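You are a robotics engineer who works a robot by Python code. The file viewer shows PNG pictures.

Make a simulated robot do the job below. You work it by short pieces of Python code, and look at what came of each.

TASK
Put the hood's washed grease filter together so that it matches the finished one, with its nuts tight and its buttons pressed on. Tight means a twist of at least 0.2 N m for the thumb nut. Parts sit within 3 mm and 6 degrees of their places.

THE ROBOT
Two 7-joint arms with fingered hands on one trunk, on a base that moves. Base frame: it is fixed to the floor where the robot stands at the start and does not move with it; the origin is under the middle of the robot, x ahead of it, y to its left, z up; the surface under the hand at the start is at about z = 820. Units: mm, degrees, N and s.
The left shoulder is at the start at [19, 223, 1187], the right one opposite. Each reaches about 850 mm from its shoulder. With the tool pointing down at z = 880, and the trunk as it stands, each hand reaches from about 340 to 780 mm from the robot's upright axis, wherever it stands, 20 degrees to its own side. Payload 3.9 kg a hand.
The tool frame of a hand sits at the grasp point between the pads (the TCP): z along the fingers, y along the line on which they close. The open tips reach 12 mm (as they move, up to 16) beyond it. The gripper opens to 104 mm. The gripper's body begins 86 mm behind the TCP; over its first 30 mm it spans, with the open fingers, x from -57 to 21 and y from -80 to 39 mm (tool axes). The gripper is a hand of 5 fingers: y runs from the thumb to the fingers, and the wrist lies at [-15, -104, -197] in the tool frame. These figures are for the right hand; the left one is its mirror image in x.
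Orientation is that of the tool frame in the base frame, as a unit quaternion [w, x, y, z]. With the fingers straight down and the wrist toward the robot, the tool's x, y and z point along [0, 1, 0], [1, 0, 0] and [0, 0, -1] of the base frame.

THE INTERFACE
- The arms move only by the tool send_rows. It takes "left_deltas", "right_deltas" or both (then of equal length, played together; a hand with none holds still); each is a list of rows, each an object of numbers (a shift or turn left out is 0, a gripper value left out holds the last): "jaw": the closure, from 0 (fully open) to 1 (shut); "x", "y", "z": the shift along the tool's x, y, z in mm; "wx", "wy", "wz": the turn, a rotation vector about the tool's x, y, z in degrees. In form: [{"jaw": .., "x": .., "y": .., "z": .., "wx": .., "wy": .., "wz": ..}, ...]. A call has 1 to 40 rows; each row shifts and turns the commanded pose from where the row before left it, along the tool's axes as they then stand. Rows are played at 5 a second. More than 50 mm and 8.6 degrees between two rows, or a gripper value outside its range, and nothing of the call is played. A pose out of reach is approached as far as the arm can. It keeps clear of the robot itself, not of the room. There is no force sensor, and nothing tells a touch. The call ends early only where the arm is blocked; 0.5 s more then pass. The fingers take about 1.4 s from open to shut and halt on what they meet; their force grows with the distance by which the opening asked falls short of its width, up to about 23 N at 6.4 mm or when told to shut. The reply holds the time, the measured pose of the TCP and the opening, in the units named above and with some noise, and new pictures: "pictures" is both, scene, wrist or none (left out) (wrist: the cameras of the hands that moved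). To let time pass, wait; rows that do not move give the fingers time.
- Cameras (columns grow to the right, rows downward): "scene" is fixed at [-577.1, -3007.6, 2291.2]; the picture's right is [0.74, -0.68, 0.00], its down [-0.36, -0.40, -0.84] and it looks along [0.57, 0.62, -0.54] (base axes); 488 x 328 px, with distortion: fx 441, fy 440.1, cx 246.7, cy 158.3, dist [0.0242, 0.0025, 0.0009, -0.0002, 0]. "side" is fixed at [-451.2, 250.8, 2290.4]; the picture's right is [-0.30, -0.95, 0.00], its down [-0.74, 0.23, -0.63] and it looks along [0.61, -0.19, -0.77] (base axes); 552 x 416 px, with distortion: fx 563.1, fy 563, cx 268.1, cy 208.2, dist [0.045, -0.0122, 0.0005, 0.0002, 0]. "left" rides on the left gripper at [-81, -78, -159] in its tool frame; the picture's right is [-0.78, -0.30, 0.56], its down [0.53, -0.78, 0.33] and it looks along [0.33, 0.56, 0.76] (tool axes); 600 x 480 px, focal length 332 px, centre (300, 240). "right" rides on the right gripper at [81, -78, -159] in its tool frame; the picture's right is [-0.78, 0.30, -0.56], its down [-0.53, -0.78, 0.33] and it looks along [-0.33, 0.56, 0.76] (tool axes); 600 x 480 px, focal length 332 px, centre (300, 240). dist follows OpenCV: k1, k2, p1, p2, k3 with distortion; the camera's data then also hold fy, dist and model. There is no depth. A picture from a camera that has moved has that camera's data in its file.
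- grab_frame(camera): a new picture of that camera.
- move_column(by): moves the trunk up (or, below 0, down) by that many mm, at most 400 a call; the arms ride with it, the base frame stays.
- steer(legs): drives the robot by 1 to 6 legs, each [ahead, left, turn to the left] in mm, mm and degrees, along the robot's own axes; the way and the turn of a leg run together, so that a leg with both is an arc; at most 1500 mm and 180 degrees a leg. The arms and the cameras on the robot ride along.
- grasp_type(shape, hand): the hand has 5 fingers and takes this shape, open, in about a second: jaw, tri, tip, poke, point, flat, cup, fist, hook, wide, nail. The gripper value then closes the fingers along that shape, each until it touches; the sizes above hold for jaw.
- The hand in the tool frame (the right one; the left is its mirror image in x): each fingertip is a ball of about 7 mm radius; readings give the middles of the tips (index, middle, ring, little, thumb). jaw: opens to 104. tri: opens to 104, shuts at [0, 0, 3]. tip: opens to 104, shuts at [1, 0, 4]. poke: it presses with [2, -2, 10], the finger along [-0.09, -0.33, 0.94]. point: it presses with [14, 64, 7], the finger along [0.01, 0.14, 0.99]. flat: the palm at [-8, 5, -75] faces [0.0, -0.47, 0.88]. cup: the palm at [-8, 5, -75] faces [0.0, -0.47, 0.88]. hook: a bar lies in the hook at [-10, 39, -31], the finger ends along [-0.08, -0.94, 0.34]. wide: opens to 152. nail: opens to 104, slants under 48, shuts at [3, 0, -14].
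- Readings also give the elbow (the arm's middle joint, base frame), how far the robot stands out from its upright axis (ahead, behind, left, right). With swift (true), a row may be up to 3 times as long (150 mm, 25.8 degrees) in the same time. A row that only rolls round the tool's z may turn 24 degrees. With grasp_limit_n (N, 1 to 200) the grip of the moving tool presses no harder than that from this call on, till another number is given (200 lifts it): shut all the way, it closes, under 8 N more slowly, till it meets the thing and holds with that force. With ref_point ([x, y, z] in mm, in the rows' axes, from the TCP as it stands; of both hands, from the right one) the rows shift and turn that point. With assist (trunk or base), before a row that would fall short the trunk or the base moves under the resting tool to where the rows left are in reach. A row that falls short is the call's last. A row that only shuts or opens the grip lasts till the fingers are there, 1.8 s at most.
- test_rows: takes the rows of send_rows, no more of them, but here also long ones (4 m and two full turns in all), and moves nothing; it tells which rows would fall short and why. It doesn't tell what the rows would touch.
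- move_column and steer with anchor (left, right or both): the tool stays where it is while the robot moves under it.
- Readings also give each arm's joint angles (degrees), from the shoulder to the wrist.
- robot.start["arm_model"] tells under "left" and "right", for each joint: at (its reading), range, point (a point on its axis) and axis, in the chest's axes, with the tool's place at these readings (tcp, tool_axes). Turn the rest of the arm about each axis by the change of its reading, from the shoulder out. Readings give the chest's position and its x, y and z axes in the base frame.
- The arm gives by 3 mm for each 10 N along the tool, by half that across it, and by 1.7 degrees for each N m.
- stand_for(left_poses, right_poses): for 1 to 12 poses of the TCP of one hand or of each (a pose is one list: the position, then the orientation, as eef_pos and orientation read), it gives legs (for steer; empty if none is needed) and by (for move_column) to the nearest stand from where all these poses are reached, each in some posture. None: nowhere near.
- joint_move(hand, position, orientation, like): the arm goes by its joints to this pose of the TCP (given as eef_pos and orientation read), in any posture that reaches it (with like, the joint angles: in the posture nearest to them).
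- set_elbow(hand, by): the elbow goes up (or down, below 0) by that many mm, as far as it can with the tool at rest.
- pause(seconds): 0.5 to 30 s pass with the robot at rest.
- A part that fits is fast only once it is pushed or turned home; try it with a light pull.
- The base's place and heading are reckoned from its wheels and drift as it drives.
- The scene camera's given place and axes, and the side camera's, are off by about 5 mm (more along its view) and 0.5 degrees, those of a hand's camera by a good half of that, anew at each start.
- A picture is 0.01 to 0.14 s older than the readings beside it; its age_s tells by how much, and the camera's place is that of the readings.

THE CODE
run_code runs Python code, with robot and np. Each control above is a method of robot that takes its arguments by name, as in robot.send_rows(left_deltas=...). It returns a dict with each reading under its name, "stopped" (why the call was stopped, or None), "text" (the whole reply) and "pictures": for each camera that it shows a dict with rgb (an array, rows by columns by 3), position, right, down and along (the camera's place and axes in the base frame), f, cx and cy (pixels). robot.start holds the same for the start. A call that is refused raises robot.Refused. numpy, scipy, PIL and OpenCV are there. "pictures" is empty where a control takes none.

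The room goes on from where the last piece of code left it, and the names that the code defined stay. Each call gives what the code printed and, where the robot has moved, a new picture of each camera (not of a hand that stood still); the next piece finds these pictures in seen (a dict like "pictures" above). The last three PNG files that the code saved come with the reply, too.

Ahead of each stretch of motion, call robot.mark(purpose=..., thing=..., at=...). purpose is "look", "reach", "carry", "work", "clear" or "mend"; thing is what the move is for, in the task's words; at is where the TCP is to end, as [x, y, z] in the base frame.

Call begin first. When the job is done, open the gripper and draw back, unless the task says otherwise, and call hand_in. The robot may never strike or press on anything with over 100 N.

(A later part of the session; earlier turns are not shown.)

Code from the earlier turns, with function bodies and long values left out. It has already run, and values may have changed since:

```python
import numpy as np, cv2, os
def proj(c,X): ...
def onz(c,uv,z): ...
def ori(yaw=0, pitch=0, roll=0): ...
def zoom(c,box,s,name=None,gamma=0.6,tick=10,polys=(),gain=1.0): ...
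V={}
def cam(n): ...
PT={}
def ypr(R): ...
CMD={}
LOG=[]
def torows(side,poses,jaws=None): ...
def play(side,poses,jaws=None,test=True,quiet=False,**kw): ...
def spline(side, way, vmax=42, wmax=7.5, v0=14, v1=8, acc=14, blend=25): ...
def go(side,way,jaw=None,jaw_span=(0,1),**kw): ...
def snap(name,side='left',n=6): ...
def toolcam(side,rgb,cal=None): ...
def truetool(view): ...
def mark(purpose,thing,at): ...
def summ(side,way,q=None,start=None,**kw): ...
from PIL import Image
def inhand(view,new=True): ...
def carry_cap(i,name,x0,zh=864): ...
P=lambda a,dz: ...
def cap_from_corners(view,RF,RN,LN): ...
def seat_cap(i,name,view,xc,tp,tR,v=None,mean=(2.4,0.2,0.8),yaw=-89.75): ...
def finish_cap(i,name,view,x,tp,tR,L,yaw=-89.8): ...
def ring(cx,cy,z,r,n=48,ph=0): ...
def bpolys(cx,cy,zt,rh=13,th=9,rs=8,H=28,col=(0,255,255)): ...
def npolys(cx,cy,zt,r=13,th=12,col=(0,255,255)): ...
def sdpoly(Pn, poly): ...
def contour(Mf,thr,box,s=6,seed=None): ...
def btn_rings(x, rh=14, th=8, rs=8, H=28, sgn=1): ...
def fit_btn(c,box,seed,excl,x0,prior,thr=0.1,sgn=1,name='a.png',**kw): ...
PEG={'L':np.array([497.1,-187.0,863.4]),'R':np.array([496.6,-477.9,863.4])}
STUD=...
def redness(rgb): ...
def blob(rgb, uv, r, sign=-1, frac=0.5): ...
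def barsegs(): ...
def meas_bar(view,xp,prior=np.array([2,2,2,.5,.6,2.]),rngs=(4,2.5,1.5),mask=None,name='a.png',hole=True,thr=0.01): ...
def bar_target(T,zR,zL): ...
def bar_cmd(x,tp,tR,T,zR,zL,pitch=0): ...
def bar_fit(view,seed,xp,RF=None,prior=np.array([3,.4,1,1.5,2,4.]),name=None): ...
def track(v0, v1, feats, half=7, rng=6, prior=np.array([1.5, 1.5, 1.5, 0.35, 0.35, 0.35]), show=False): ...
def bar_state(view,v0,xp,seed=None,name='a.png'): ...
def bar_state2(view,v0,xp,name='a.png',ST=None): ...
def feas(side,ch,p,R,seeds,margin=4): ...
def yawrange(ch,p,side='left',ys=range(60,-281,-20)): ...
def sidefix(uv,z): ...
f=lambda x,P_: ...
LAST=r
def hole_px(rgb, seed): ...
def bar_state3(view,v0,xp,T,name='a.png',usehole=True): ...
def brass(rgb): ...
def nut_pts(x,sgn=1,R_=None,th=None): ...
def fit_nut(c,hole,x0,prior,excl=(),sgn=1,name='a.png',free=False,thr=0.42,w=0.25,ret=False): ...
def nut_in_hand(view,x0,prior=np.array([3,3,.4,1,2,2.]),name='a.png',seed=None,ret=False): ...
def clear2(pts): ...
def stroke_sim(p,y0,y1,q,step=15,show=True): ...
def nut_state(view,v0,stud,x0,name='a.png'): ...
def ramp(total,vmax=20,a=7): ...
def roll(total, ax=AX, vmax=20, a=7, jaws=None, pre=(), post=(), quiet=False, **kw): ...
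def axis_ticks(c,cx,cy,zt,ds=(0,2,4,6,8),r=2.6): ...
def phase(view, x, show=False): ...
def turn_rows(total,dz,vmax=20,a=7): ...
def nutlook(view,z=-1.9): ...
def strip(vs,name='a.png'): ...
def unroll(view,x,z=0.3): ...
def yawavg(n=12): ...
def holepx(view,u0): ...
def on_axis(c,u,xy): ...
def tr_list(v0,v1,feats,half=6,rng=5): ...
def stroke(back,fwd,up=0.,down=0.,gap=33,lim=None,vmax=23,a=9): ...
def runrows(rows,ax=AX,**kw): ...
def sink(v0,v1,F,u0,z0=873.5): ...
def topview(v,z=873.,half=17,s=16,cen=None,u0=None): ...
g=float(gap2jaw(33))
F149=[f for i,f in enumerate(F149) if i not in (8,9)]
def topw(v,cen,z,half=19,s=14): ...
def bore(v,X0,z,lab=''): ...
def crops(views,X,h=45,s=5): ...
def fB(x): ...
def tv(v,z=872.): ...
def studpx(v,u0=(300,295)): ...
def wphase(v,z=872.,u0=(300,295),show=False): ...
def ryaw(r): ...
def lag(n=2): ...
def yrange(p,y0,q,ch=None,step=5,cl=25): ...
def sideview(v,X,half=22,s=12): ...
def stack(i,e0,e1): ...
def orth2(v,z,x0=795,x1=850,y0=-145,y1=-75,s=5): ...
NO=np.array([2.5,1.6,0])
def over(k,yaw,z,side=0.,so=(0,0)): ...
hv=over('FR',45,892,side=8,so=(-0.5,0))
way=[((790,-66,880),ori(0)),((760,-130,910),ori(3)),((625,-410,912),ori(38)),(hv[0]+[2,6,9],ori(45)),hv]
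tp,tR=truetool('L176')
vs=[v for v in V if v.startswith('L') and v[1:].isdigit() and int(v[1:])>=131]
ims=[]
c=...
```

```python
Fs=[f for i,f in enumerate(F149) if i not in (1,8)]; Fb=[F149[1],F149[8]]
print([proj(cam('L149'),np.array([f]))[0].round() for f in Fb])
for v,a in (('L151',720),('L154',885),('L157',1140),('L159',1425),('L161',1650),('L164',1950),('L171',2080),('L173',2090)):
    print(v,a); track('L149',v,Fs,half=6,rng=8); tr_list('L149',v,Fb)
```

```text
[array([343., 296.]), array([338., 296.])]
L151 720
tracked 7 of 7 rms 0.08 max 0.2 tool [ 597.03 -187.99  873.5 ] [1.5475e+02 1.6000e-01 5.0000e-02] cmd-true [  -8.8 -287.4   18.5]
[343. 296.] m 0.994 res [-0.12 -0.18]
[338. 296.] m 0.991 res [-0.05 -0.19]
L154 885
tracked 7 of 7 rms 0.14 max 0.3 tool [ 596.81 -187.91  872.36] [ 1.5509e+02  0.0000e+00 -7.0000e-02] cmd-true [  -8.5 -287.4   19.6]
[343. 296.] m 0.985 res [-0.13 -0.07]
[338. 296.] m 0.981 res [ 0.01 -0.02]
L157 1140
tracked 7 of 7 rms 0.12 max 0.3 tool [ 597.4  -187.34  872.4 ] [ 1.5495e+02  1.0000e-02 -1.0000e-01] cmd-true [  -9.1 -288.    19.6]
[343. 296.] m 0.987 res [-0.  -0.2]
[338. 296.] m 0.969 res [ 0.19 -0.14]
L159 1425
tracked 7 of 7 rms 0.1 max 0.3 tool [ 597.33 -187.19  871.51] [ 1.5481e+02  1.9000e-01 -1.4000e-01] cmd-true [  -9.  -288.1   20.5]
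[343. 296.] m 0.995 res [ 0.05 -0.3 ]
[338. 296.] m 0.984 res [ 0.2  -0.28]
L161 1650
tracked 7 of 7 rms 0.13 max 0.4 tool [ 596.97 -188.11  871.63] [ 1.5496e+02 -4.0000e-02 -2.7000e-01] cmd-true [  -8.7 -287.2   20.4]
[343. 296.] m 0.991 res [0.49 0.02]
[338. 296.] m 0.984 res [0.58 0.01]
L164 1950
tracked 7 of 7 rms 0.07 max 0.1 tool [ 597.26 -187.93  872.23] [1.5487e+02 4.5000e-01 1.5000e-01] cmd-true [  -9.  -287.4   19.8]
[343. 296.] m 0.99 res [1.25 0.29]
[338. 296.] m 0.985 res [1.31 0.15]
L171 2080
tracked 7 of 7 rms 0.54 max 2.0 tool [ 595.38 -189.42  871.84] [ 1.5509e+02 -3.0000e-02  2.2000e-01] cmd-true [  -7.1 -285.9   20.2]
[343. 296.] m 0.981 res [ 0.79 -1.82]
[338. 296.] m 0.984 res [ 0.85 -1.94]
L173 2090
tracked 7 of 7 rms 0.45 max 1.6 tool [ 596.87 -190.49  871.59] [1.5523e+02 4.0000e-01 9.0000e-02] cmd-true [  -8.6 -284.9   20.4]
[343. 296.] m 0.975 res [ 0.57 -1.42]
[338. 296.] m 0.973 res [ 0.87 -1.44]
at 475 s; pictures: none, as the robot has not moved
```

```python
hv=over('NR',60,892,side=11,so=(0,-1)); print(hv[0])
way=[((540,-473,897),ori(48)),((430,-473,897),ori(58)),hv]
summ('left',way,wmax=8.4,blend=30)
mark('carry','second thumb nut',hv[0])
go('left',way,wmax=8.4,blend=30); snap('L177',n=10)
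c=cam('L177'); zoom(c,(260,250,380,350),8,'a.png',gamma=0.65,tick=10,polys=[(ring(*STUD['NR'],3),(0,255,255)),(ring(*STUD['NR'][:2],858.8,3),(0,255,0))]);
```

```text
[ 391.23878407 -476.43564065  892.        ]
rows 8 max y -250.0 end [ 403. -273. 1149.] clear wall,table,chest [419. 174.  64.] jm 0.0 err 0.0 [  86.   -1. -100.   74.   80. -115.  168.]
t 477.3 stop None | cmd [ 391.2 -476.4  892. ] [60.  0.  0.] | cam-tcp [ 390.9 -475.6  892.4] [59.57 -0.13 -0.  ] | read [389.4, -475.3, 892.8] gap 21.0
   q [92.4, -1.5, -108.4, 76.1, 88.3, -108.8, 169.5] elbow [399.3, -279.1, 1178.9] chest z 1185.1 tips [[-8.7, 17.2, 4.3], [8.1, 17.4, 3.0], [25.2, -4.5, -66.2], [36.7, -5.1, -70.9], [-1.3, -16.9, 3.4]]
   !! left joints allow a turn about the tool's z of [150.0, 0.0]
at 477 s; pictures: scene, left, side, a.png
```

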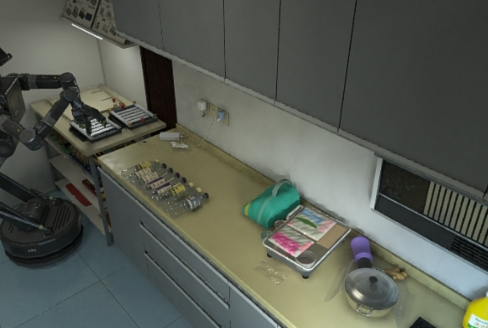

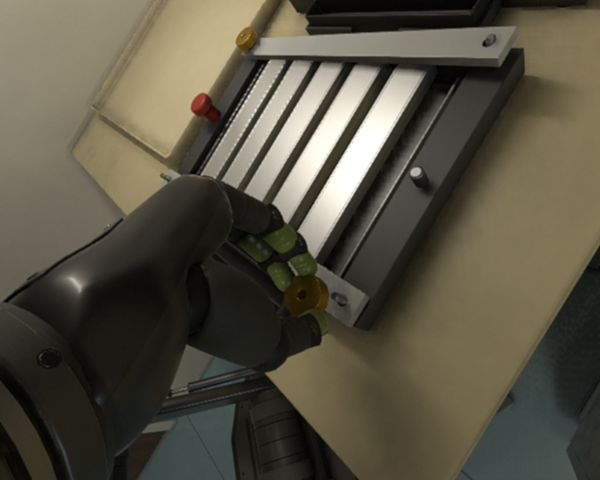

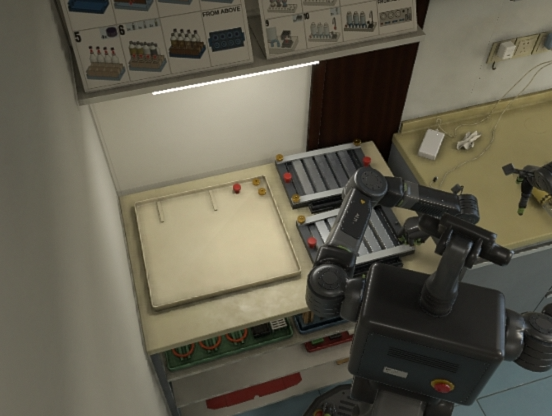

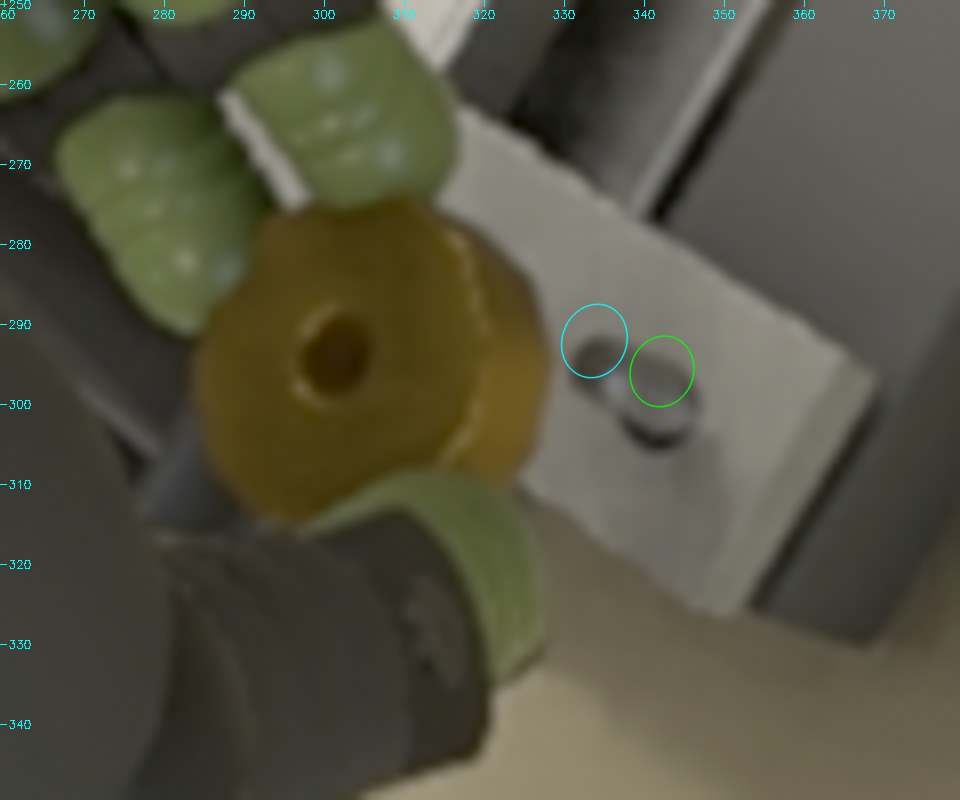

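```python
c=cam('L177'); tp,tR=truetool('L177')
x,b=nut_in_hand('L177',np.array([2.5,2,-2.3,0,0,0.]),name='b.png')
S=onz(c,np.array([334.2,295.6]),870.8); print(S.round(2),'tool',(tR.T@(S-tp)).round(2))
zoom(c,(322,284,354,312),24,'a.png',gamma=0.6,tick=10,polys=[(ring(*S,2.3),(0,255,255)),(ring(*S[:2],858.8,3),(0,255,0))]);
def rng_test(p,y0,tots,pre=()):
    rows0=torows('left',spline('left',[(p,ori(y0))]),None)
    for tot in tots:
        rows=[dict(wz=float(w)) for w in ramp(tot,23,9)]
        print(tot,robot.test_rows(left_deltas=rows0+rows)['text'].split('\n')[0][:300])
rng_test(np.array([399,-480,874.]),60,(150,200,260,300,320))
qe=stroke_sim(np.array([399,-480,874.]),60,-260,np.array(LAST['left_joint angles']),step=20)
```

```text
hole px [301.91 294.16] nut [ 1.91  0.54 -2.24 19.34  0.03  3.36 13.1  10.  ] bottom [ 2.79  0.53 12.73] rms 0.81 n 102
[ 397.71 -479.91  870.8 ] tool [-8.08 -0.36 21.57]
150 every row is in reach
200 every row is in reach
260 every row is in reach
300 every row is in reach
320 every row is in reach
     60 q [  90.   -3. -110.   71.   87. -107.  167.] elbow [ 398. -283. 1169.] tab 132 chest 61 jm 5 err 0.0
     40 q [  93.   -0. -112.   82.   79. -102.  156.] elbow [ 407. -272. 1184.] tab 137 chest 66 jm 13 err 0.0
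     20 q [  96.    3. -115.   92.   71.  -95.  145.] elbow [ 418. -256. 1199.] tab 140 chest 72 jm 20 err 0.0
      0 q [  98.    7. -118.  101.   62.  -86.  133.] elbow [ 430. -234. 1213.] tab 140 chest 80 jm 29 err 0.0
    -20 q [ 101.   12. -121.  107.   53.  -75.  121.] elbow [ 442. -207. 1225.] tab 137 chest 90 jm 26 err 0.0
    -40 q [ 103.   17. -124.  111.   46.  -61.  107.] elbow [ 452. -178. 1235.] tab 133 chest 100 jm 23 err 0.0
    -60 q [ 105.   22. -128.  111.   44.  -44.   90.] elbow [ 457. -154. 1245.] tab 131 chest 109 jm 19 err 0.0
    -80 q [ 110.   21. -135.  107.   49.  -23.   71.] elbow [ 453. -151. 1268.] tab 131 chest 107 jm 12 err 0.0
   -100 q [ 108.   23. -134.  101.   99.  -14.    3.] elbow [ 458. -142. 1257.] tab 131 chest 111 jm 13 err 0.0
   -120 q [  94.   29. -114.   92.  117.  -35.  -42.] elbow [ 470. -118. 1188.] tab 131 chest 125 jm 33 err 0.0
   -140 q [  88.   26. -106.   82.  125.  -53.  -67.] elbow [ 466. -136. 1161.] tab 131 chest 119 jm 39 err 0.0
   -160 q [  86.   20. -102.   71.  128.  -69.  -87.] elbow [ 457. -169. 1150.] tab 131 chest 106 jm 36 err 0.0
   -180 q [  86.   13. -102.   61.  128.  -83. -105.] elbow [ 442. -208. 1146.] tab 131 chest 91 jm 32 err 0.0
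   -200 q [  86.    5. -103.   52.  125.  -95. -122.] elbow [ 423. -244. 1145.] tab 131 chest 76 jm 20 err 0.0
   -220 q [  86.   -1. -105.   47.  120. -103. -139.] elbow [ 404. -273. 1147.] tab 131 chest 64 jm 12 err 0.0
   -240 q [  87.   -5. -108.   47.  114. -108. -155.] elbow [ 390. -290. 1152.] tab 131 chest 57 jm 7 err 0.0
   -260 q [  89.   -6. -111.   52.  108. -108. -169.] elbow [ 385. -297. 1162.] tab 131 chest 55 jm 3 err 0.0
at 477 s; pictures: scene, side, b.png, a.png
```

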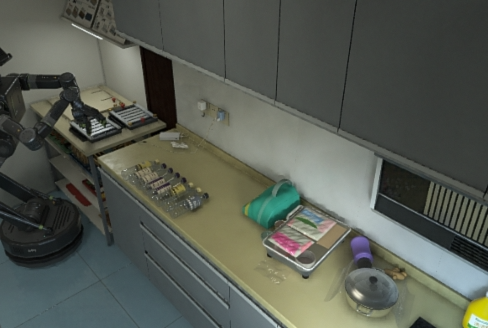

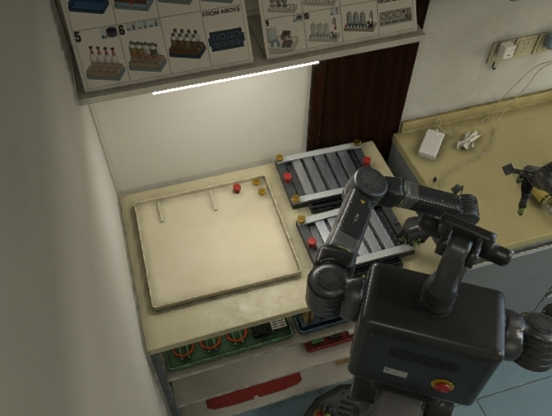

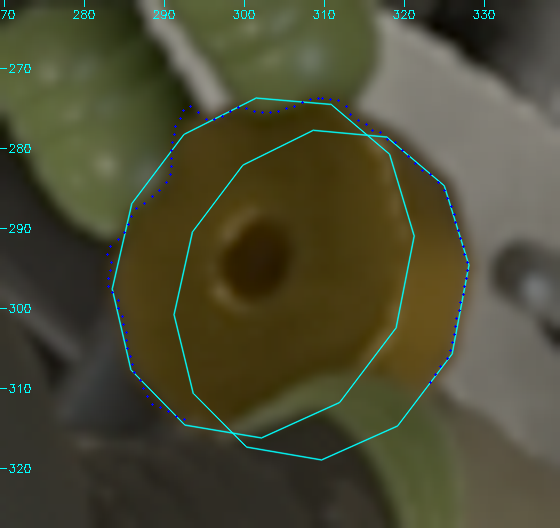

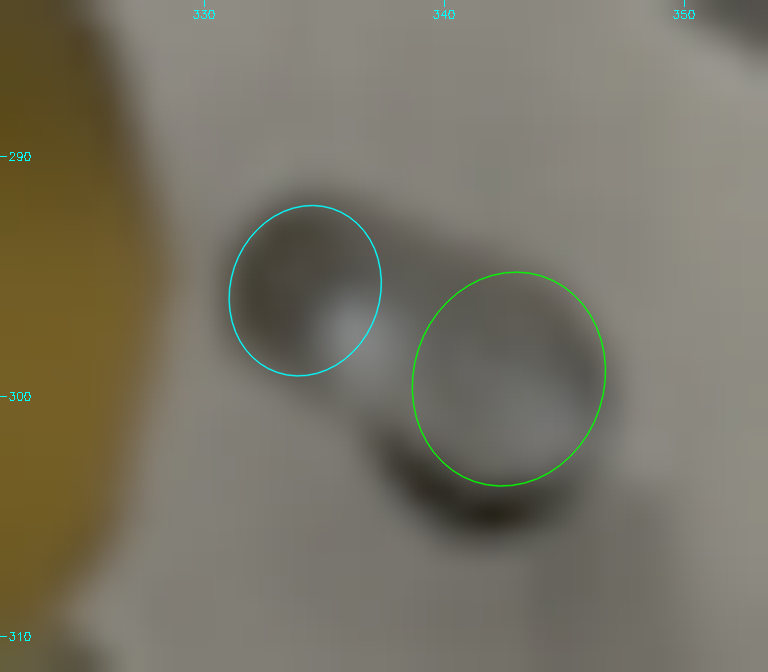

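```python
for v in ['L136','L137','L138','L139','L140','L141']:
    tp_,tR_=truetool(v); h=holepx(v,(300,293)); 
    print(v,'tool',tp_.round(2),'hole',h.round(1),'nut top world for z_tool -3.2',(tp_+tR_@onz(toolcam('left',None),h,-3.2)).round(2) if True else '')
c=cam('L137'); zoom(c,(315,280,355,315),18,'a.png',gamma=0.6,tick=10,polys=[(ring(*STUD['FL'],2.3),(0,255,255)),(ring(*STUD['FL'][:2],858.8,3),(0,255,0))]);
c=cam('L136'); zoom(c,(315,280,355,315),18,'b.png',gamma=0.6,tick=10,polys=[(ring(*STUD['FL'],2.3),(0,255,255)),(ring(*STUD['FL'][:2],858.8,3),(0,255,0))]);
```

```text
L136 tool [ 596.16 -180.69  891.77] hole [299.8 292.4] nut top world for z_tool -3.2 [ 597.75 -178.71  894.97]
L137 tool [ 592.99 -189.44  883.19] hole [299.8 292.4] nut top world for z_tool -3.2 [ 594.58 -187.43  886.39]
L138 tool [ 594.22 -189.26  879.32] hole [299.8 292.4] nut top world for z_tool -3.2 [ 595.8  -187.23  882.52]
L139 tool [ 594.42 -188.4   876.41] hole [299.8 292.4] nut top world for z_tool -3.2 [ 596.03 -186.35  879.61]
L140 tool [ 593.8  -188.64  873.29] hole [298.9 291.6] nut top world for z_tool -3.2 [ 596.12 -186.22  876.5 ]
L141 tool [ 594.75 -188.47  872.62] hole [299.3 292.8] nut top world for z_tool -3.2 [ 596.26 -186.03  875.81]
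at 477 s; pictures: a.png, b.png
```

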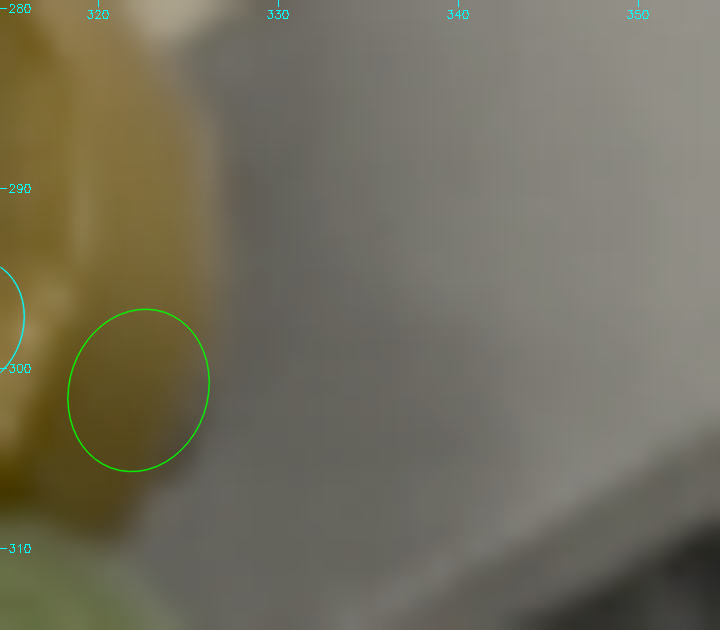

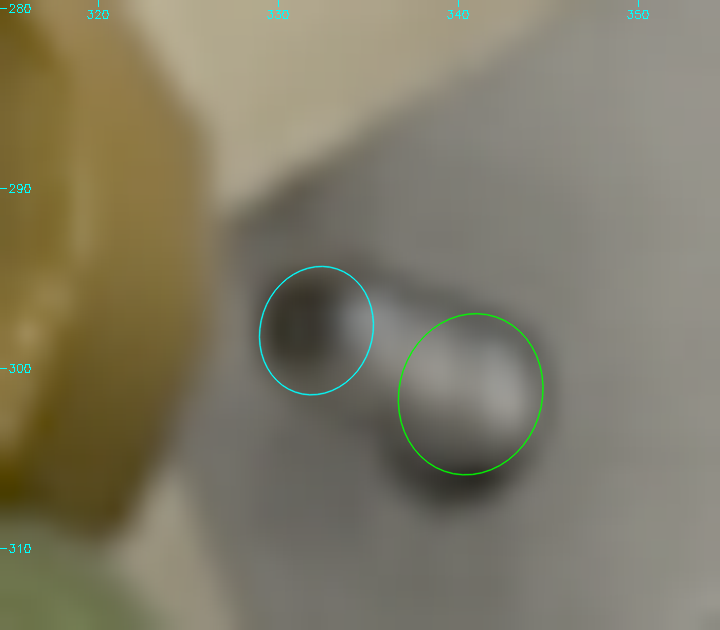

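```python
nt=onz(toolcam('left',None),np.array([301.4,294.1]),-2.4); st_=tR.T@(S-tp); d=st_[:2]+[1.0,1.3]-nt[:2]; print(nt.round(2),d.round(2))
R=CMD['left'][1]; pN=CMD['left'][0]+R@np.r_[d,0]
mark('carry','second thumb nut',(*pN[:2],872))
p_=CMD['left'][0]
ps=[(np.r_[p_[:2]+(pN-p_)[:2]*f,z],R) for f,z in ((0.55,890),(0.95,886.5),(1,883.5),(1,880.5),(1,877.5))]
play('left',ps); snap('L178',n=8); strip(['L177','L178'],'a.png'); print(holepx('L178',(301,294)))
```

```text
[ 1.78  0.48 -2.4 ] [-8.86  0.46]
t 478.8 stop None | cmd [ 399.1 -480.5  877.5] [60.  0.  0.] | cam-tcp [ 399.1 -479.8  877.2] [59.53 -0.19  0.06] | read [398.1, -479.1, 876.4] gap 21.1
   q [88.2, -1.7, -106.4, 72.5, 83.3, -109.7, 167.0] elbow [401.0, -277.2, 1160.8] chest z 1187.0 tips [[-8.7, 17.2, 4.3], [8.1, 17.4, 3.0], [25.2, -4.5, -66.2], [36.7, -5.1, -70.9], [-1.3, -16.9, 3.4]]
   !! left joints allow a turn about the tool's z of [150.0, -10.0]
[301.80627441 293.86279297]
at 479 s; pictures: scene, left, side, a.png
```

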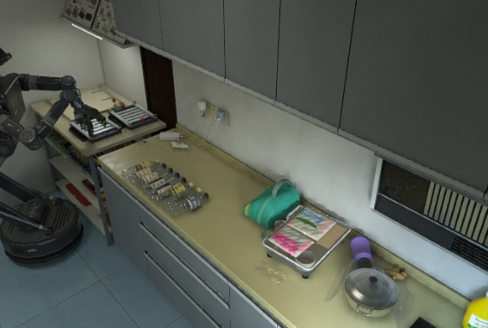

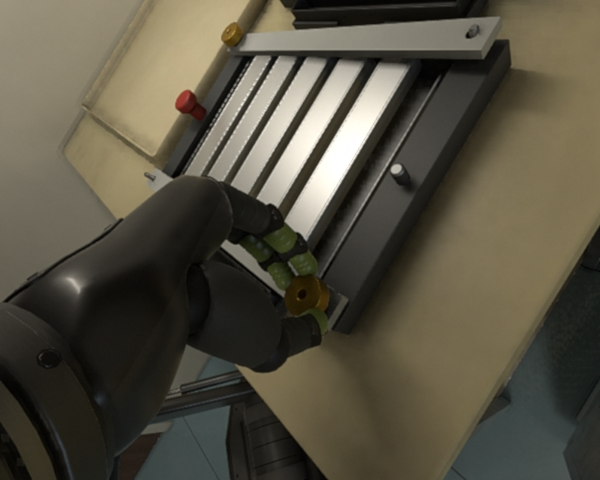

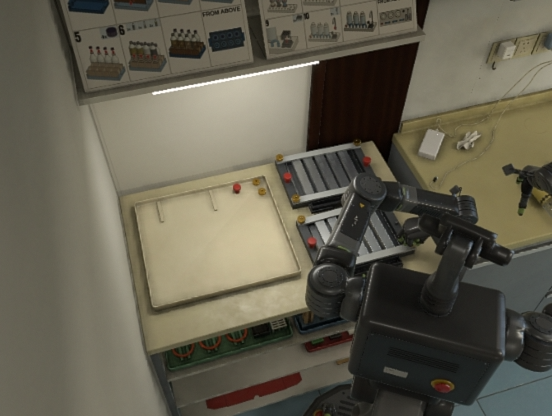

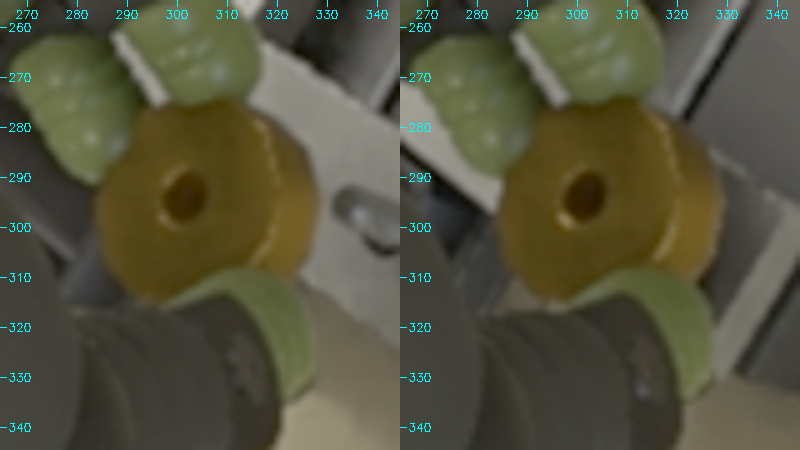

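```python
mark('work','thumb nut on the near right stud',(*pN[:2],871))
runrows([dict(z=3.5),dict(z=2.5)]); snap('L179',n=8); print(holepx('L179',(301,294)))
z_=(LOG[-1][2][2]+LAST['left_eef_pos'][2])/2; print('z',z_)
if z_<876:
    runrows([dict(wz=float(w)) for w in ramp(310,23,9)]); snap('L180',n=10)
    strip(['L178','L179','L180'],'a.png')
```

```text
t 479.5 stop None | cmd [ 399.1 -480.5  871.5] [60.  0.  0.] | cam-tcp [ 398.6 -479.8  874. ] [ 5.954e+01 -2.300e-01  4.000e-02] | read [398.6, -478.6, 873.0] gap 21.2
   q [87.8, -1.8, -106.5, 72.1, 82.9, -109.4, 166.9] elbow [400.7, -276.9, 1158.5] chest z 1186.6 tips [[-8.4, 17.0, 3.5], [8.1, 17.4, 3.0], [25.2, -4.5, -66.2], [36.7, -5.1, -70.9], [0.4, -17.6, 3.2]]
   !! left joints allow a turn about the tool's z of [150.0, -10.0]
[300.61862183 294.47640991]
z 873.4835417286212
t 484.5 stop None | cmd [ 400.4 -480.3  871.5] [110.   0.   0.] | cam-tcp [ 400.4 -481.   872.3] [109.46  -0.19   0.14] | read [399.8, -477.4, 871.0] gap 22.4
   q [83.4, -3.9, -100.1, 49.9, 101.0, -112.9, -161.7] elbow [389.0, -283.2, 1134.6] chest z 1187.8 tips [[-7.6, 15.9, 3.2], [8.6, 16.2, 2.6], [25.2, -4.5, -66.2], [36.7, -5.1, -70.9], [0.0, -18.2, 1.5]]
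   !! left joints allow a turn about the tool's z of [10.0, -320.0]
at 484 s; pictures: scene, left, side, a.png
```

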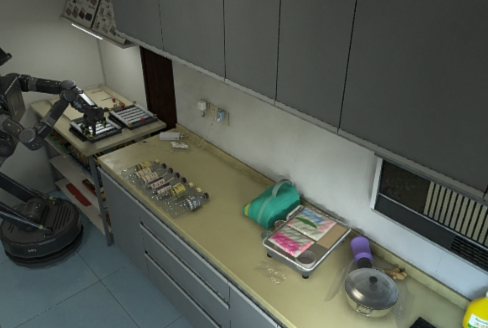

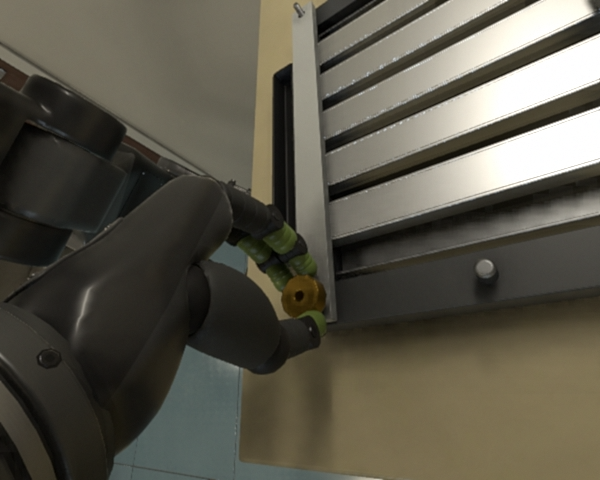

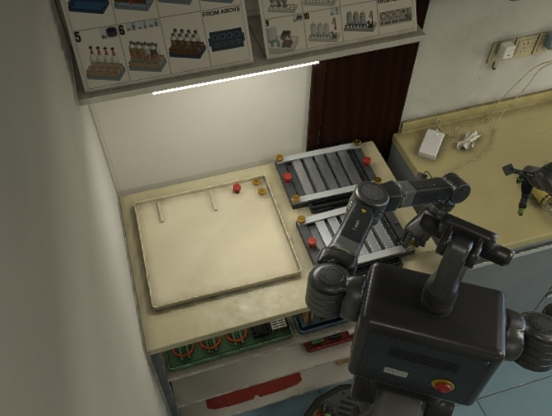

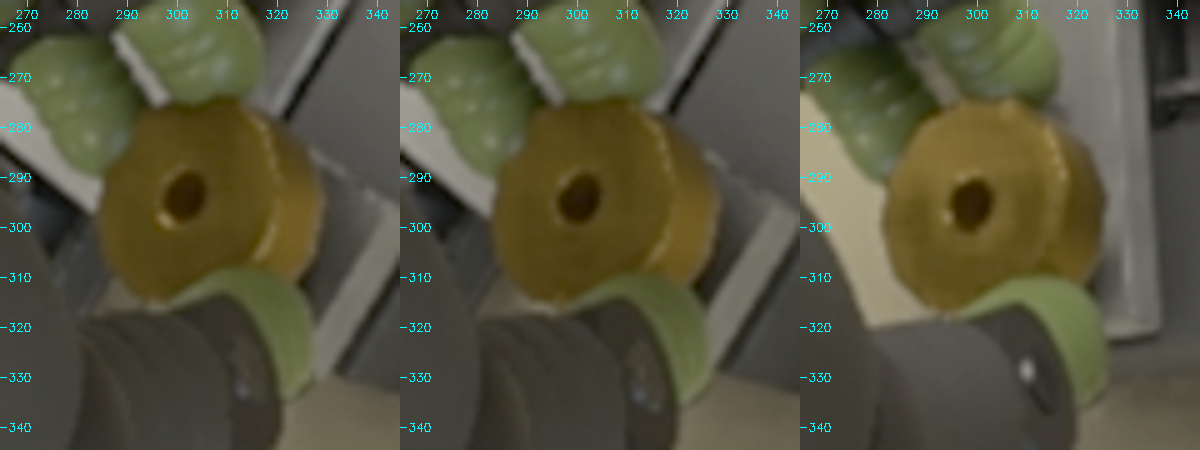

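```python
def do_stroke(back,fwd,dz=0.,lim=12,name=None):
    sg=np.sign(fwd)
    rb=[dict(wz=float(w)) for w in ramp(-back,23,8.4)]; rb[0]['z']=-dz/2; rb[-1]['z']=-dz/2
    rows=[dict(jaw=g)]+rb+[dict(jaw=1.)]+[dict(wz=float(w)) for w in ramp(fwd,23,8.4)]
    r=runrows(rows,grasp_limit_n=lim); l=LOG[-1]; dv=(l[2]+np.array(r['left_eef_pos']))/2-l[4][0]; th=r['left_fingertips'][4]
    y=ypr(l[4][1])[0]; print('   off',dv.round(1),'thumb',th,'lag',round((ryaw(r)-y+180)%360-180,2))
    if name: snap(name,n=10); print('   hole',holepx(name,(300,294.5)).round(1))
    return abs(dv[2])<3.5 and np.hypot(*dv[:2])<4.5 and 16<r['left_finger_gap']<24 and abs(th[0])<3
mark('work','thumb nut on the near right stud',(*pN[:2],871))
TURN={'NR':310}
for i,dz in enumerate((1.2,-0.8,-0.8)):
    ok=do_stroke(300,300,dz,name=f'L{181+i}'); TURN['NR']+=300
    if not ok: break
print(TURN); strip([v for v in ['L180','L181','L182','L183'] if v in V],'a.png')
```

```text
t 494.1 stop None | cmd [ 400.4 -480.3  872.7] [110.   0.   0.] | cam-tcp [ 401.6 -479.6  872.1] [ 1.0931e+02 -1.5000e-01  4.0000e-02] | read [398.7, -477.9, 872.4] gap 16.7
   q [84.1, -4.0, -101.4, 50.2, 102.3, -112.1, -161.7] elbow [390.1, -284.4, 1141.2] chest z 1188.1 tips [[-8.8, 15.3, 4.2], [9.3, 15.9, 4.1], [26.2, -4.3, -64.4], [36.7, -5.1, -70.9], [0.3, -17.7, 3.7]]
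   !! left joints allow a turn about the tool's z of [10.0, -320.0]
   off [-0.3  1.6 -0.5] thumb [0.3, -17.7, 3.7] lag -0.66
   hole [301.  296.6]
t 503.8 stop None | cmd [ 400.4 -480.3  871.9] [110.   0.   0.] | cam-tcp [ 400.6 -480.6  869.9] [ 1.0954e+02 -8.0000e-02 -1.7000e-01] | read [398.6, -478.9, 871.0] gap 18.7
   q [84.1, -4.1, -101.7, 50.0, 102.4, -111.9, -161.5] elbow [390.7, -285.7, 1138.4] chest z 1187.9 tips [[-9.0, 15.9, 4.1], [9.3, 15.9, 4.1], [25.8, -3.7, -65.1], [37.3, -4.7, -69.4], [-1.3, -16.6, 2.9]]
   !! left joints allow a turn about the tool's z of [10.0, -320.0]
   off [-0.8  0.6 -1.5] thumb [-1.3, -16.6, 2.9] lag -0.3
   hole [299.8 295.1]
t 514.1 stop None | cmd [ 400.4 -480.3  871.1] [110.   0.   0.] | cam-tcp [ 400.6 -480.2  871.5] [109.48  -0.3    0.19] | read [398.6, -479.0, 870.5] gap 17.5
   q [83.7, -4.4, -101.4, 49.2, 102.1, -112.2, -162.1] elbow [388.9, -288.4, 1138.7] chest z 1189.2 tips [[-9.0, 15.9, 4.1], [9.3, 15.9, 4.1], [26.2, -4.8, -66.0], [37.2, -5.9, -70.2], [1.2, -16.9, 3.1]]
   !! left joints allow a turn about the tool's z of [10.0, -320.0]
   off [-0.8  0.7 -0.1] thumb [1.2, -16.9, 3.1] lag -0.55
   hole [299.8 295.1]
{'NR': 1210}
at 514 s; pictures: scene, left, side, a.png
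```

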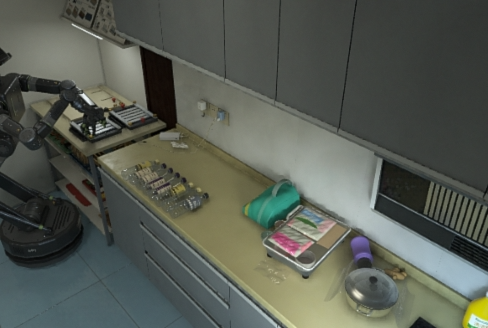

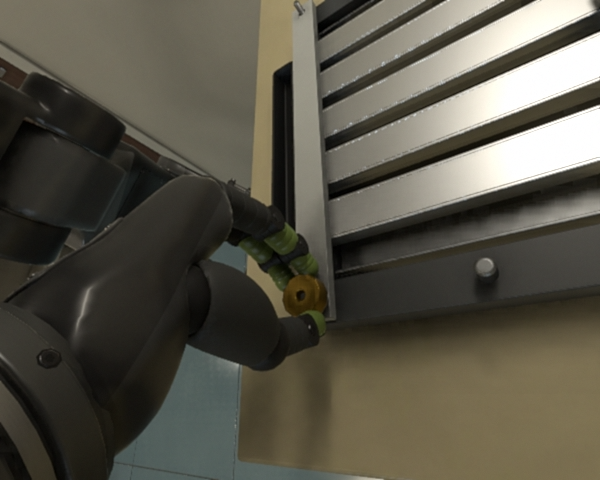

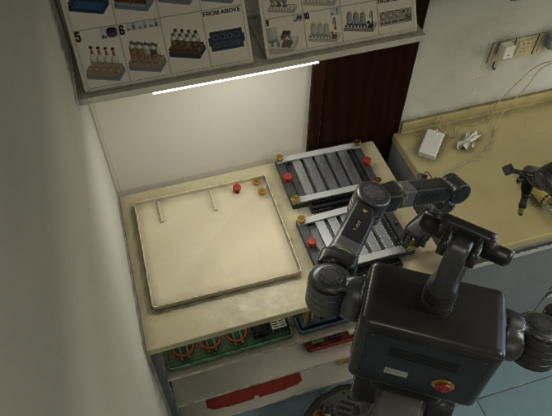

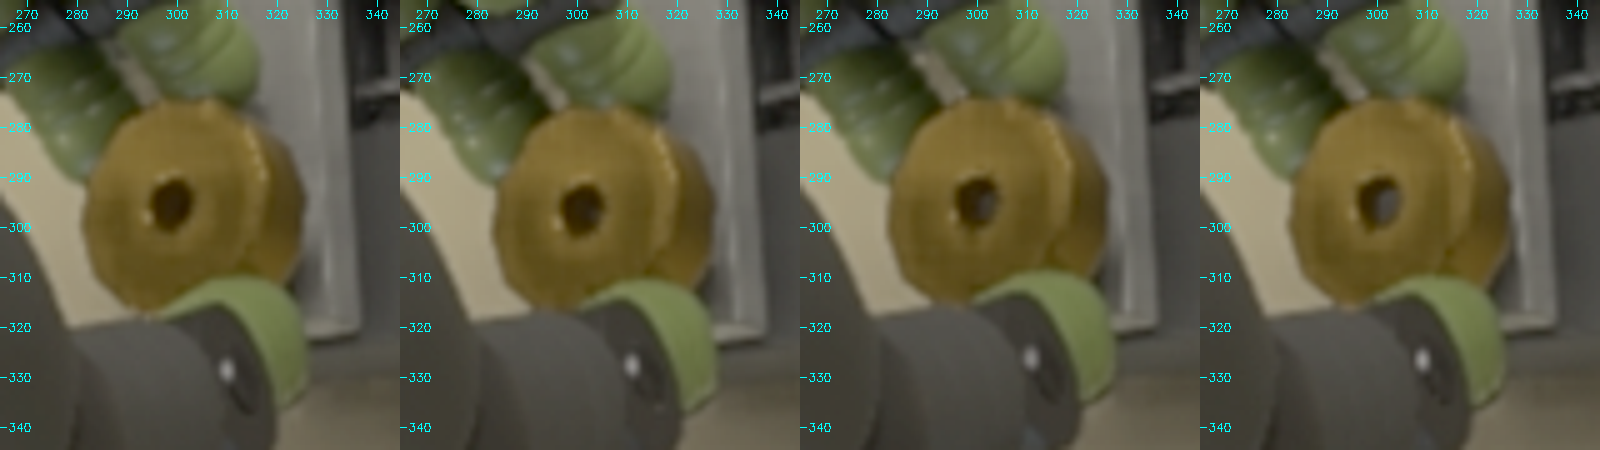

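```python
def bore2(v,lab=''):
    c=cam(v); x,b=nut_in_hand(v,np.array([2.5,2,-2.5,0,0,0.]),prior=np.array([3,3,.1,1,.2,.2]),name=None)
    tc=toolcam('left',None); u=proj(tc,x[None,:3])[0]; return bore(v,onz(c,u,873.),873.,lab)
a=[bore2(v,l) for v,l in (('L154','885'),('L157','1140'),('L159','1425'),('L161','1650'))]
b=[bore2(v,l) for v,l in (('L180','310'),('L181','610'),('L182','910'),('L183','1210'))]
Image.fromarray(np.vstack([np.hstack(a),np.hstack(b)])).save('a.png')
Image.fromarray(np.hstack([zoom(cam(v),(280,0,330,40),8,None,gamma=0.7,tick=10) for v in ['L180','L182','L183']])).save('b.png')
```

```text
hole px [299.73 294.33] nut [ 3.14  1.26 -2.51 14.98 -0.06  0.08 13.1  10.  ] bottom [ 3.16  1.28 12.49] rms 0.64 n 100
hole px [298.81 294.69] nut [ 3.54  1.08 -2.49 12.63 -0.03  0.03 13.1  10.  ] bottom [ 3.55  1.09 12.51] rms 0.69 n 100
hole px [298.69 295.01] nut [ 3.65  0.84 -2.49 17.26 -0.02  0.04 13.1  10.  ] bottom [ 3.66  0.85 12.51] rms 0.77 n 98
hole px [300.38 294.44] nut [ 2.430e+00  5.600e-01 -2.490e+00  1.303e+01 -1.000e-02  1.000e-02
  1.310e+01  1.000e+01] bottom [ 2.43  0.56 12.51] rms 0.81 n 99
hole px [298.97 295.61] nut [ 3.99  1.23 -2.52 18.24 -0.06  0.05 13.1  10.  ] bottom [ 4.01  1.24 12.48] rms 0.8 n 105
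hole px [300.95 296.6 ] nut [ 2.97 -0.31 -2.5  15.55 -0.05  0.03 13.1  10.  ] bottom [ 2.98 -0.3  12.5 ] rms 0.91 n 101
hole px [299.76 295.12] nut [ 3.27  1.14 -2.52 16.56 -0.07  0.06 13.1  10.  ] bottom [ 3.28  1.16 12.48] rms 0.92 n 105
hole px [299.8  295.11] nut [ 3.03  1.01 -2.51 15.48 -0.06  0.04 13.1  10.  ] bottom [ 3.04  1.03 12.49] rms 0.93 n 103
at 514 s; pictures: a.png, b.png
```

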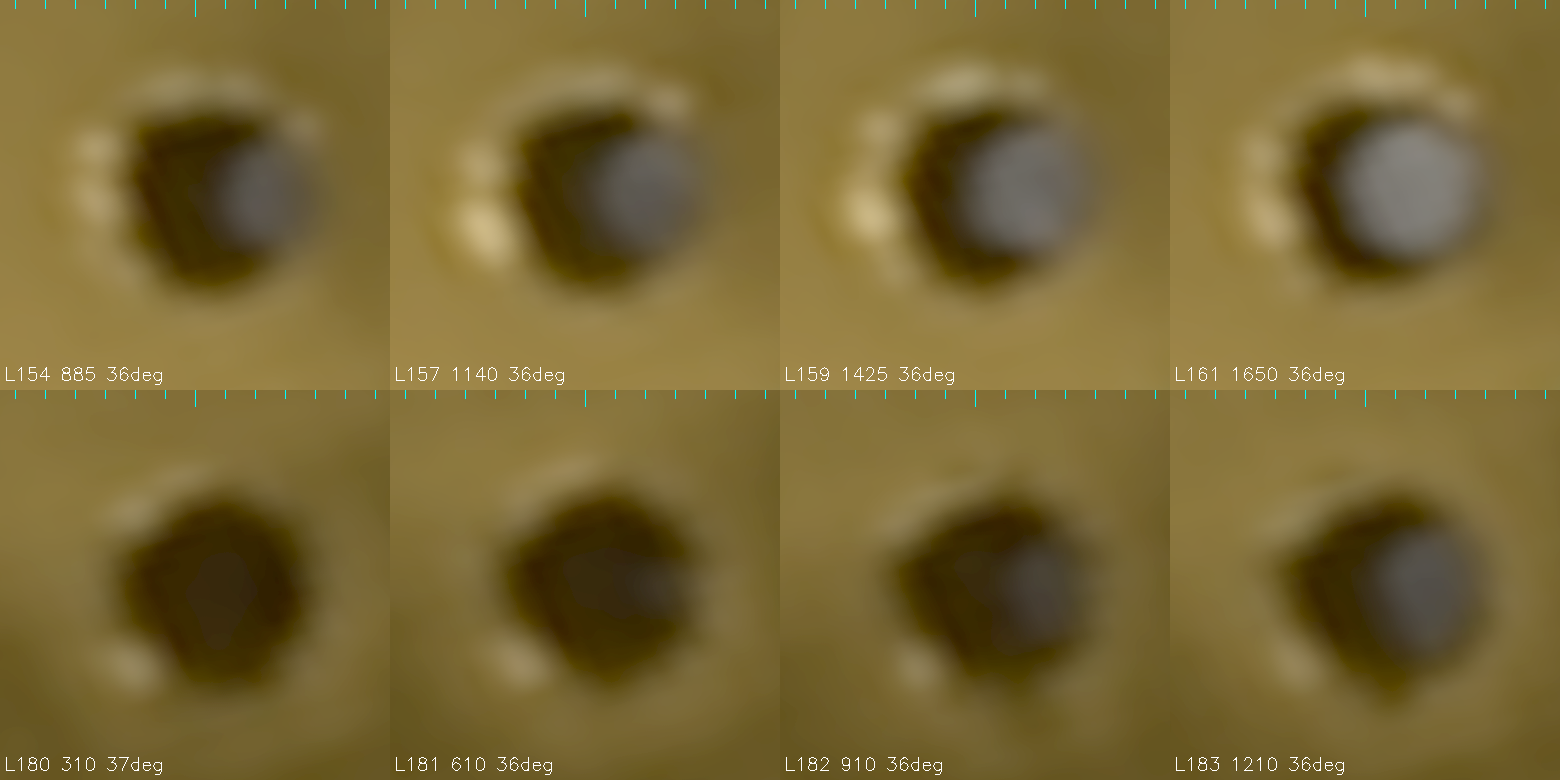

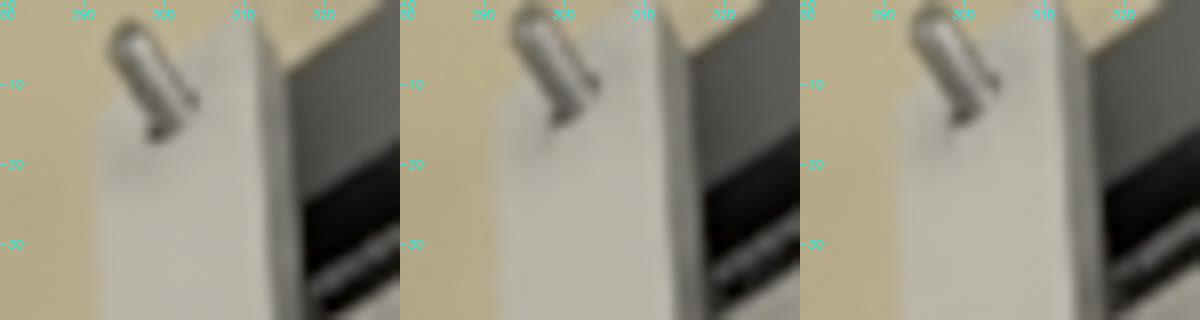

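```python
p0=CMD['left'][0]
way=[(p0+[0,0,18],ori(-248)),((430,-440,905),ori(-243)),((575,-215,905),ori(-210)),((595.5,-186.8,892),ori(-205)),((595.5,-186.8,883),ori(-205))]
summ('left',way,wmax=8.4,blend=25)
mark('clear','thumb nut on the near right stud',p0+[0,0,18])
runrows([dict(jaw=g)])
mark('mend','thumb nut on the far left stud',(595.5,-186.8,869.3))
go('left',way,wmax=8.4,blend=25); snap('L184',n=10)
Ff=[f for i,f in enumerate(F149) if i not in (0,1,8)]
track('L167','L184',Ff,half=6,rng=8); tr_list('L167','L184',[F149[0],F149[1],F149[8],onz(cam('L167'),np.array([310.5,296.5]),872)])
track('L149','L184',Ff,half=6,rng=8); tr_list('L149','L184',[F149[0],F149[1],F149[8]])
c=cam('L184'); tp,tR=truetool('L184'); h=studpx('L184',(311,297)); X=onz(c,h,872); print(h,X.round(1),(tR.T@(X-tp)).round(1))
Image.fromarray(np.hstack([zoom(cam(v),(260,250,380,350),6,None,gamma=0.6,tick=10) for v in ['L167','L184']])).save('a.png')
```

```text
rows 12 max y -45.0 end [ 467.  -46. 1154.] clear wall,table,chest [355. 165.  57.] jm 2.0 err 0.0 [  85.   42.  -99.   55.  107. -110. -158.]
t 515.7 stop None | cmd [ 400.4 -480.3  871.1] [110.   0.   0.] | cam-tcp [ 401.4 -480.5  870.6] [ 1.0984e+02 -1.1000e-01 -8.0000e-02] | read [400.8, -478.7, 871.5] gap 31.4
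   q [83.8, -4.1, -101.4, 49.6, 102.1, -112.0, -161.6] elbow [388.7, -283.9, 1140.5] chest z 1188.1 tips [[-9.1, 23.0, 4.4], [9.6, 23.3, 3.9], [25.5, -7.2, -57.4], [36.9, -8.1, -63.8], [0.5, -24.3, 2.9]]
   !! left joints allow a turn about the tool's z of [10.0, -320.0]
t 519.1 stop None | cmd [ 595.5 -186.8  883. ] [155.   0.   0.] | cam-tcp [ 597.6 -186.   884.5] [ 1.5471e+02  1.5000e-01 -7.0000e-02] | read [596.1, -185.7, 882.8] gap 31.4
   q [86.8, 42.0, -103.5, 56.3, 109.9, -108.4, -157.8] elbow [468.5, -43.2, 1164.7] chest z 1189.4 tips [[-9.1, 23.0, 4.4], [9.6, 23.3, 3.9], [24.9, -7.5, -54.0], [36.0, -8.6, -62.1], [0.5, -24.3, 2.9]]
   !! left joints allow a turn about the tool's z of [20.0, -310.0]
tracked 6 of 6 rms 0.09 max 0.1 tool [ 596.96 -187.15  882.7 ] [ 1.5466e+02 -5.0000e-02  2.6000e-01] cmd-true [-1.5  0.4  0.3]
[362.4 304.5] m 0.997 res [ 0.12 -0.13]
[348.  298.1] m 0.991 res [0.02 0.06]
[343.3 298.2] m 0.973 res [0.09 0.05]
[310.5 296.5] m 0.987 res [0.07 0.02]
tracked 6 of 6 rms 0.15 max 0.3 tool [ 597.09 -186.52  884.31] [1.547e+02 2.000e-01 1.000e-02] cmd-true [-1.6 -0.3 -1.3]
[358. 303.] m 0.996 res [-0.64 -1.79]
[343. 296.] m 0.984 res [ 0.57 -1.64]
[338. 296.] m 0.983 res [ 0.62 -1.76]
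[311.56756757 299.05405405] [ 594.5 -189.2  872. ] [ 3.5  1.3 12.3]
at 519 s; pictures: scene, left, side, a.png
```

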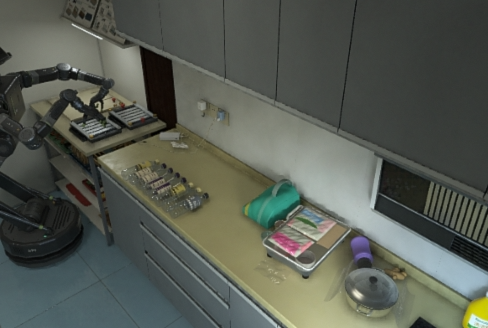

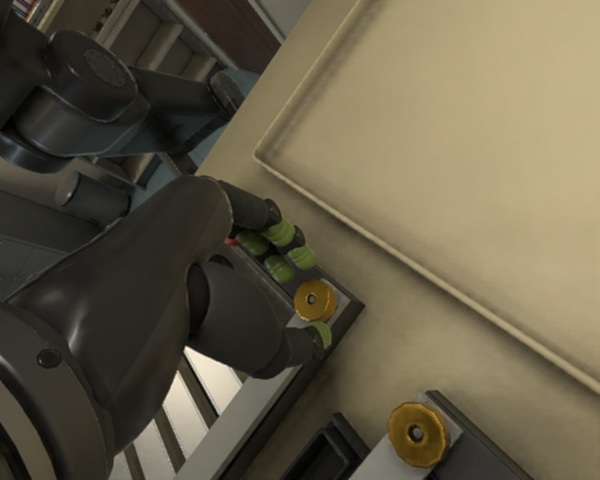

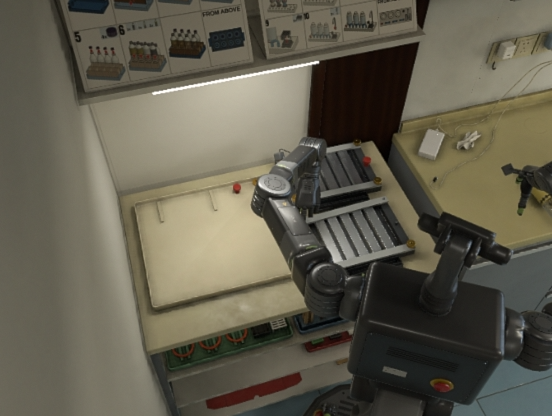

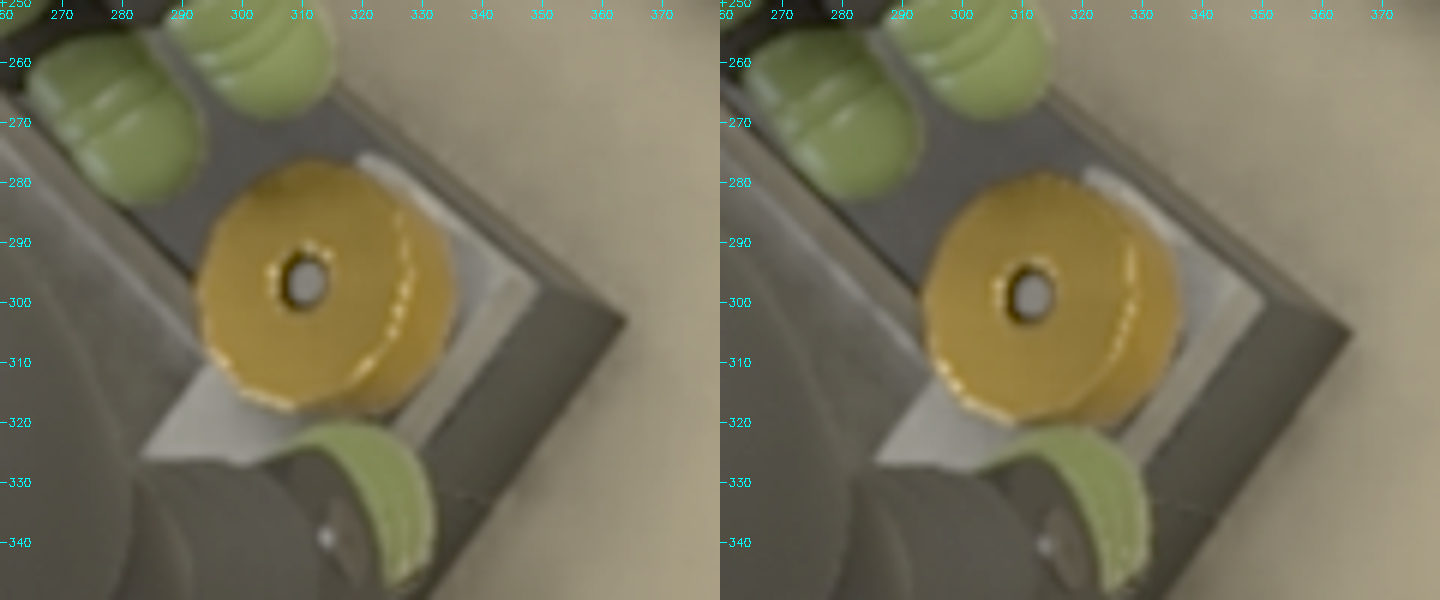

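```python
mark('mend','thumb nut on the far left stud',(595,-187.5,869.3))
runrows([dict(z=5.,x=0.5),dict(z=5.5,x=0.4),dict(z=3.2),dict(jaw=1.)]+[dict(wz=float(w)) for w in ramp(-45,12,6)],grasp_limit_n=200); snap('L185',n=10)
l=LOG[-1]; print('lag',round((ryaw(l[1])-ypr(l[4][1])[0]+180)%360-180,2))
Image.fromarray(np.hstack([topview('L184',z=872,cen=onz(cam('L184'),studpx('L184',(311,297)),872)),tv('L185')])).save('a.png')
```

```text
t 522.4 stop None | cmd [ 594.9 -186.5  869.3] [-160.    0.    0.] | cam-tcp [ 597.3 -184.7  869.6] [-160.35    0.28   -0.34] | read [596.3, -184.7, 869.9] gap 16.0
   q [81.7, 50.2, -96.9, 56.3, 123.6, -94.8, -123.9] elbow [459.6, 5.3, 1147.1] chest z 1192.5 tips [[-9.3, 15.1, 4.3], [8.8, 17.2, 3.8], [24.6, -4.9, -65.4], [36.3, -5.3, -69.9], [4.2, -15.5, 1.6]]
   !! left joints allow a turn about the tool's z of [60.0, -100.0]
lag -0.46
at 522 s; pictures: scene, left, side, a.png
```

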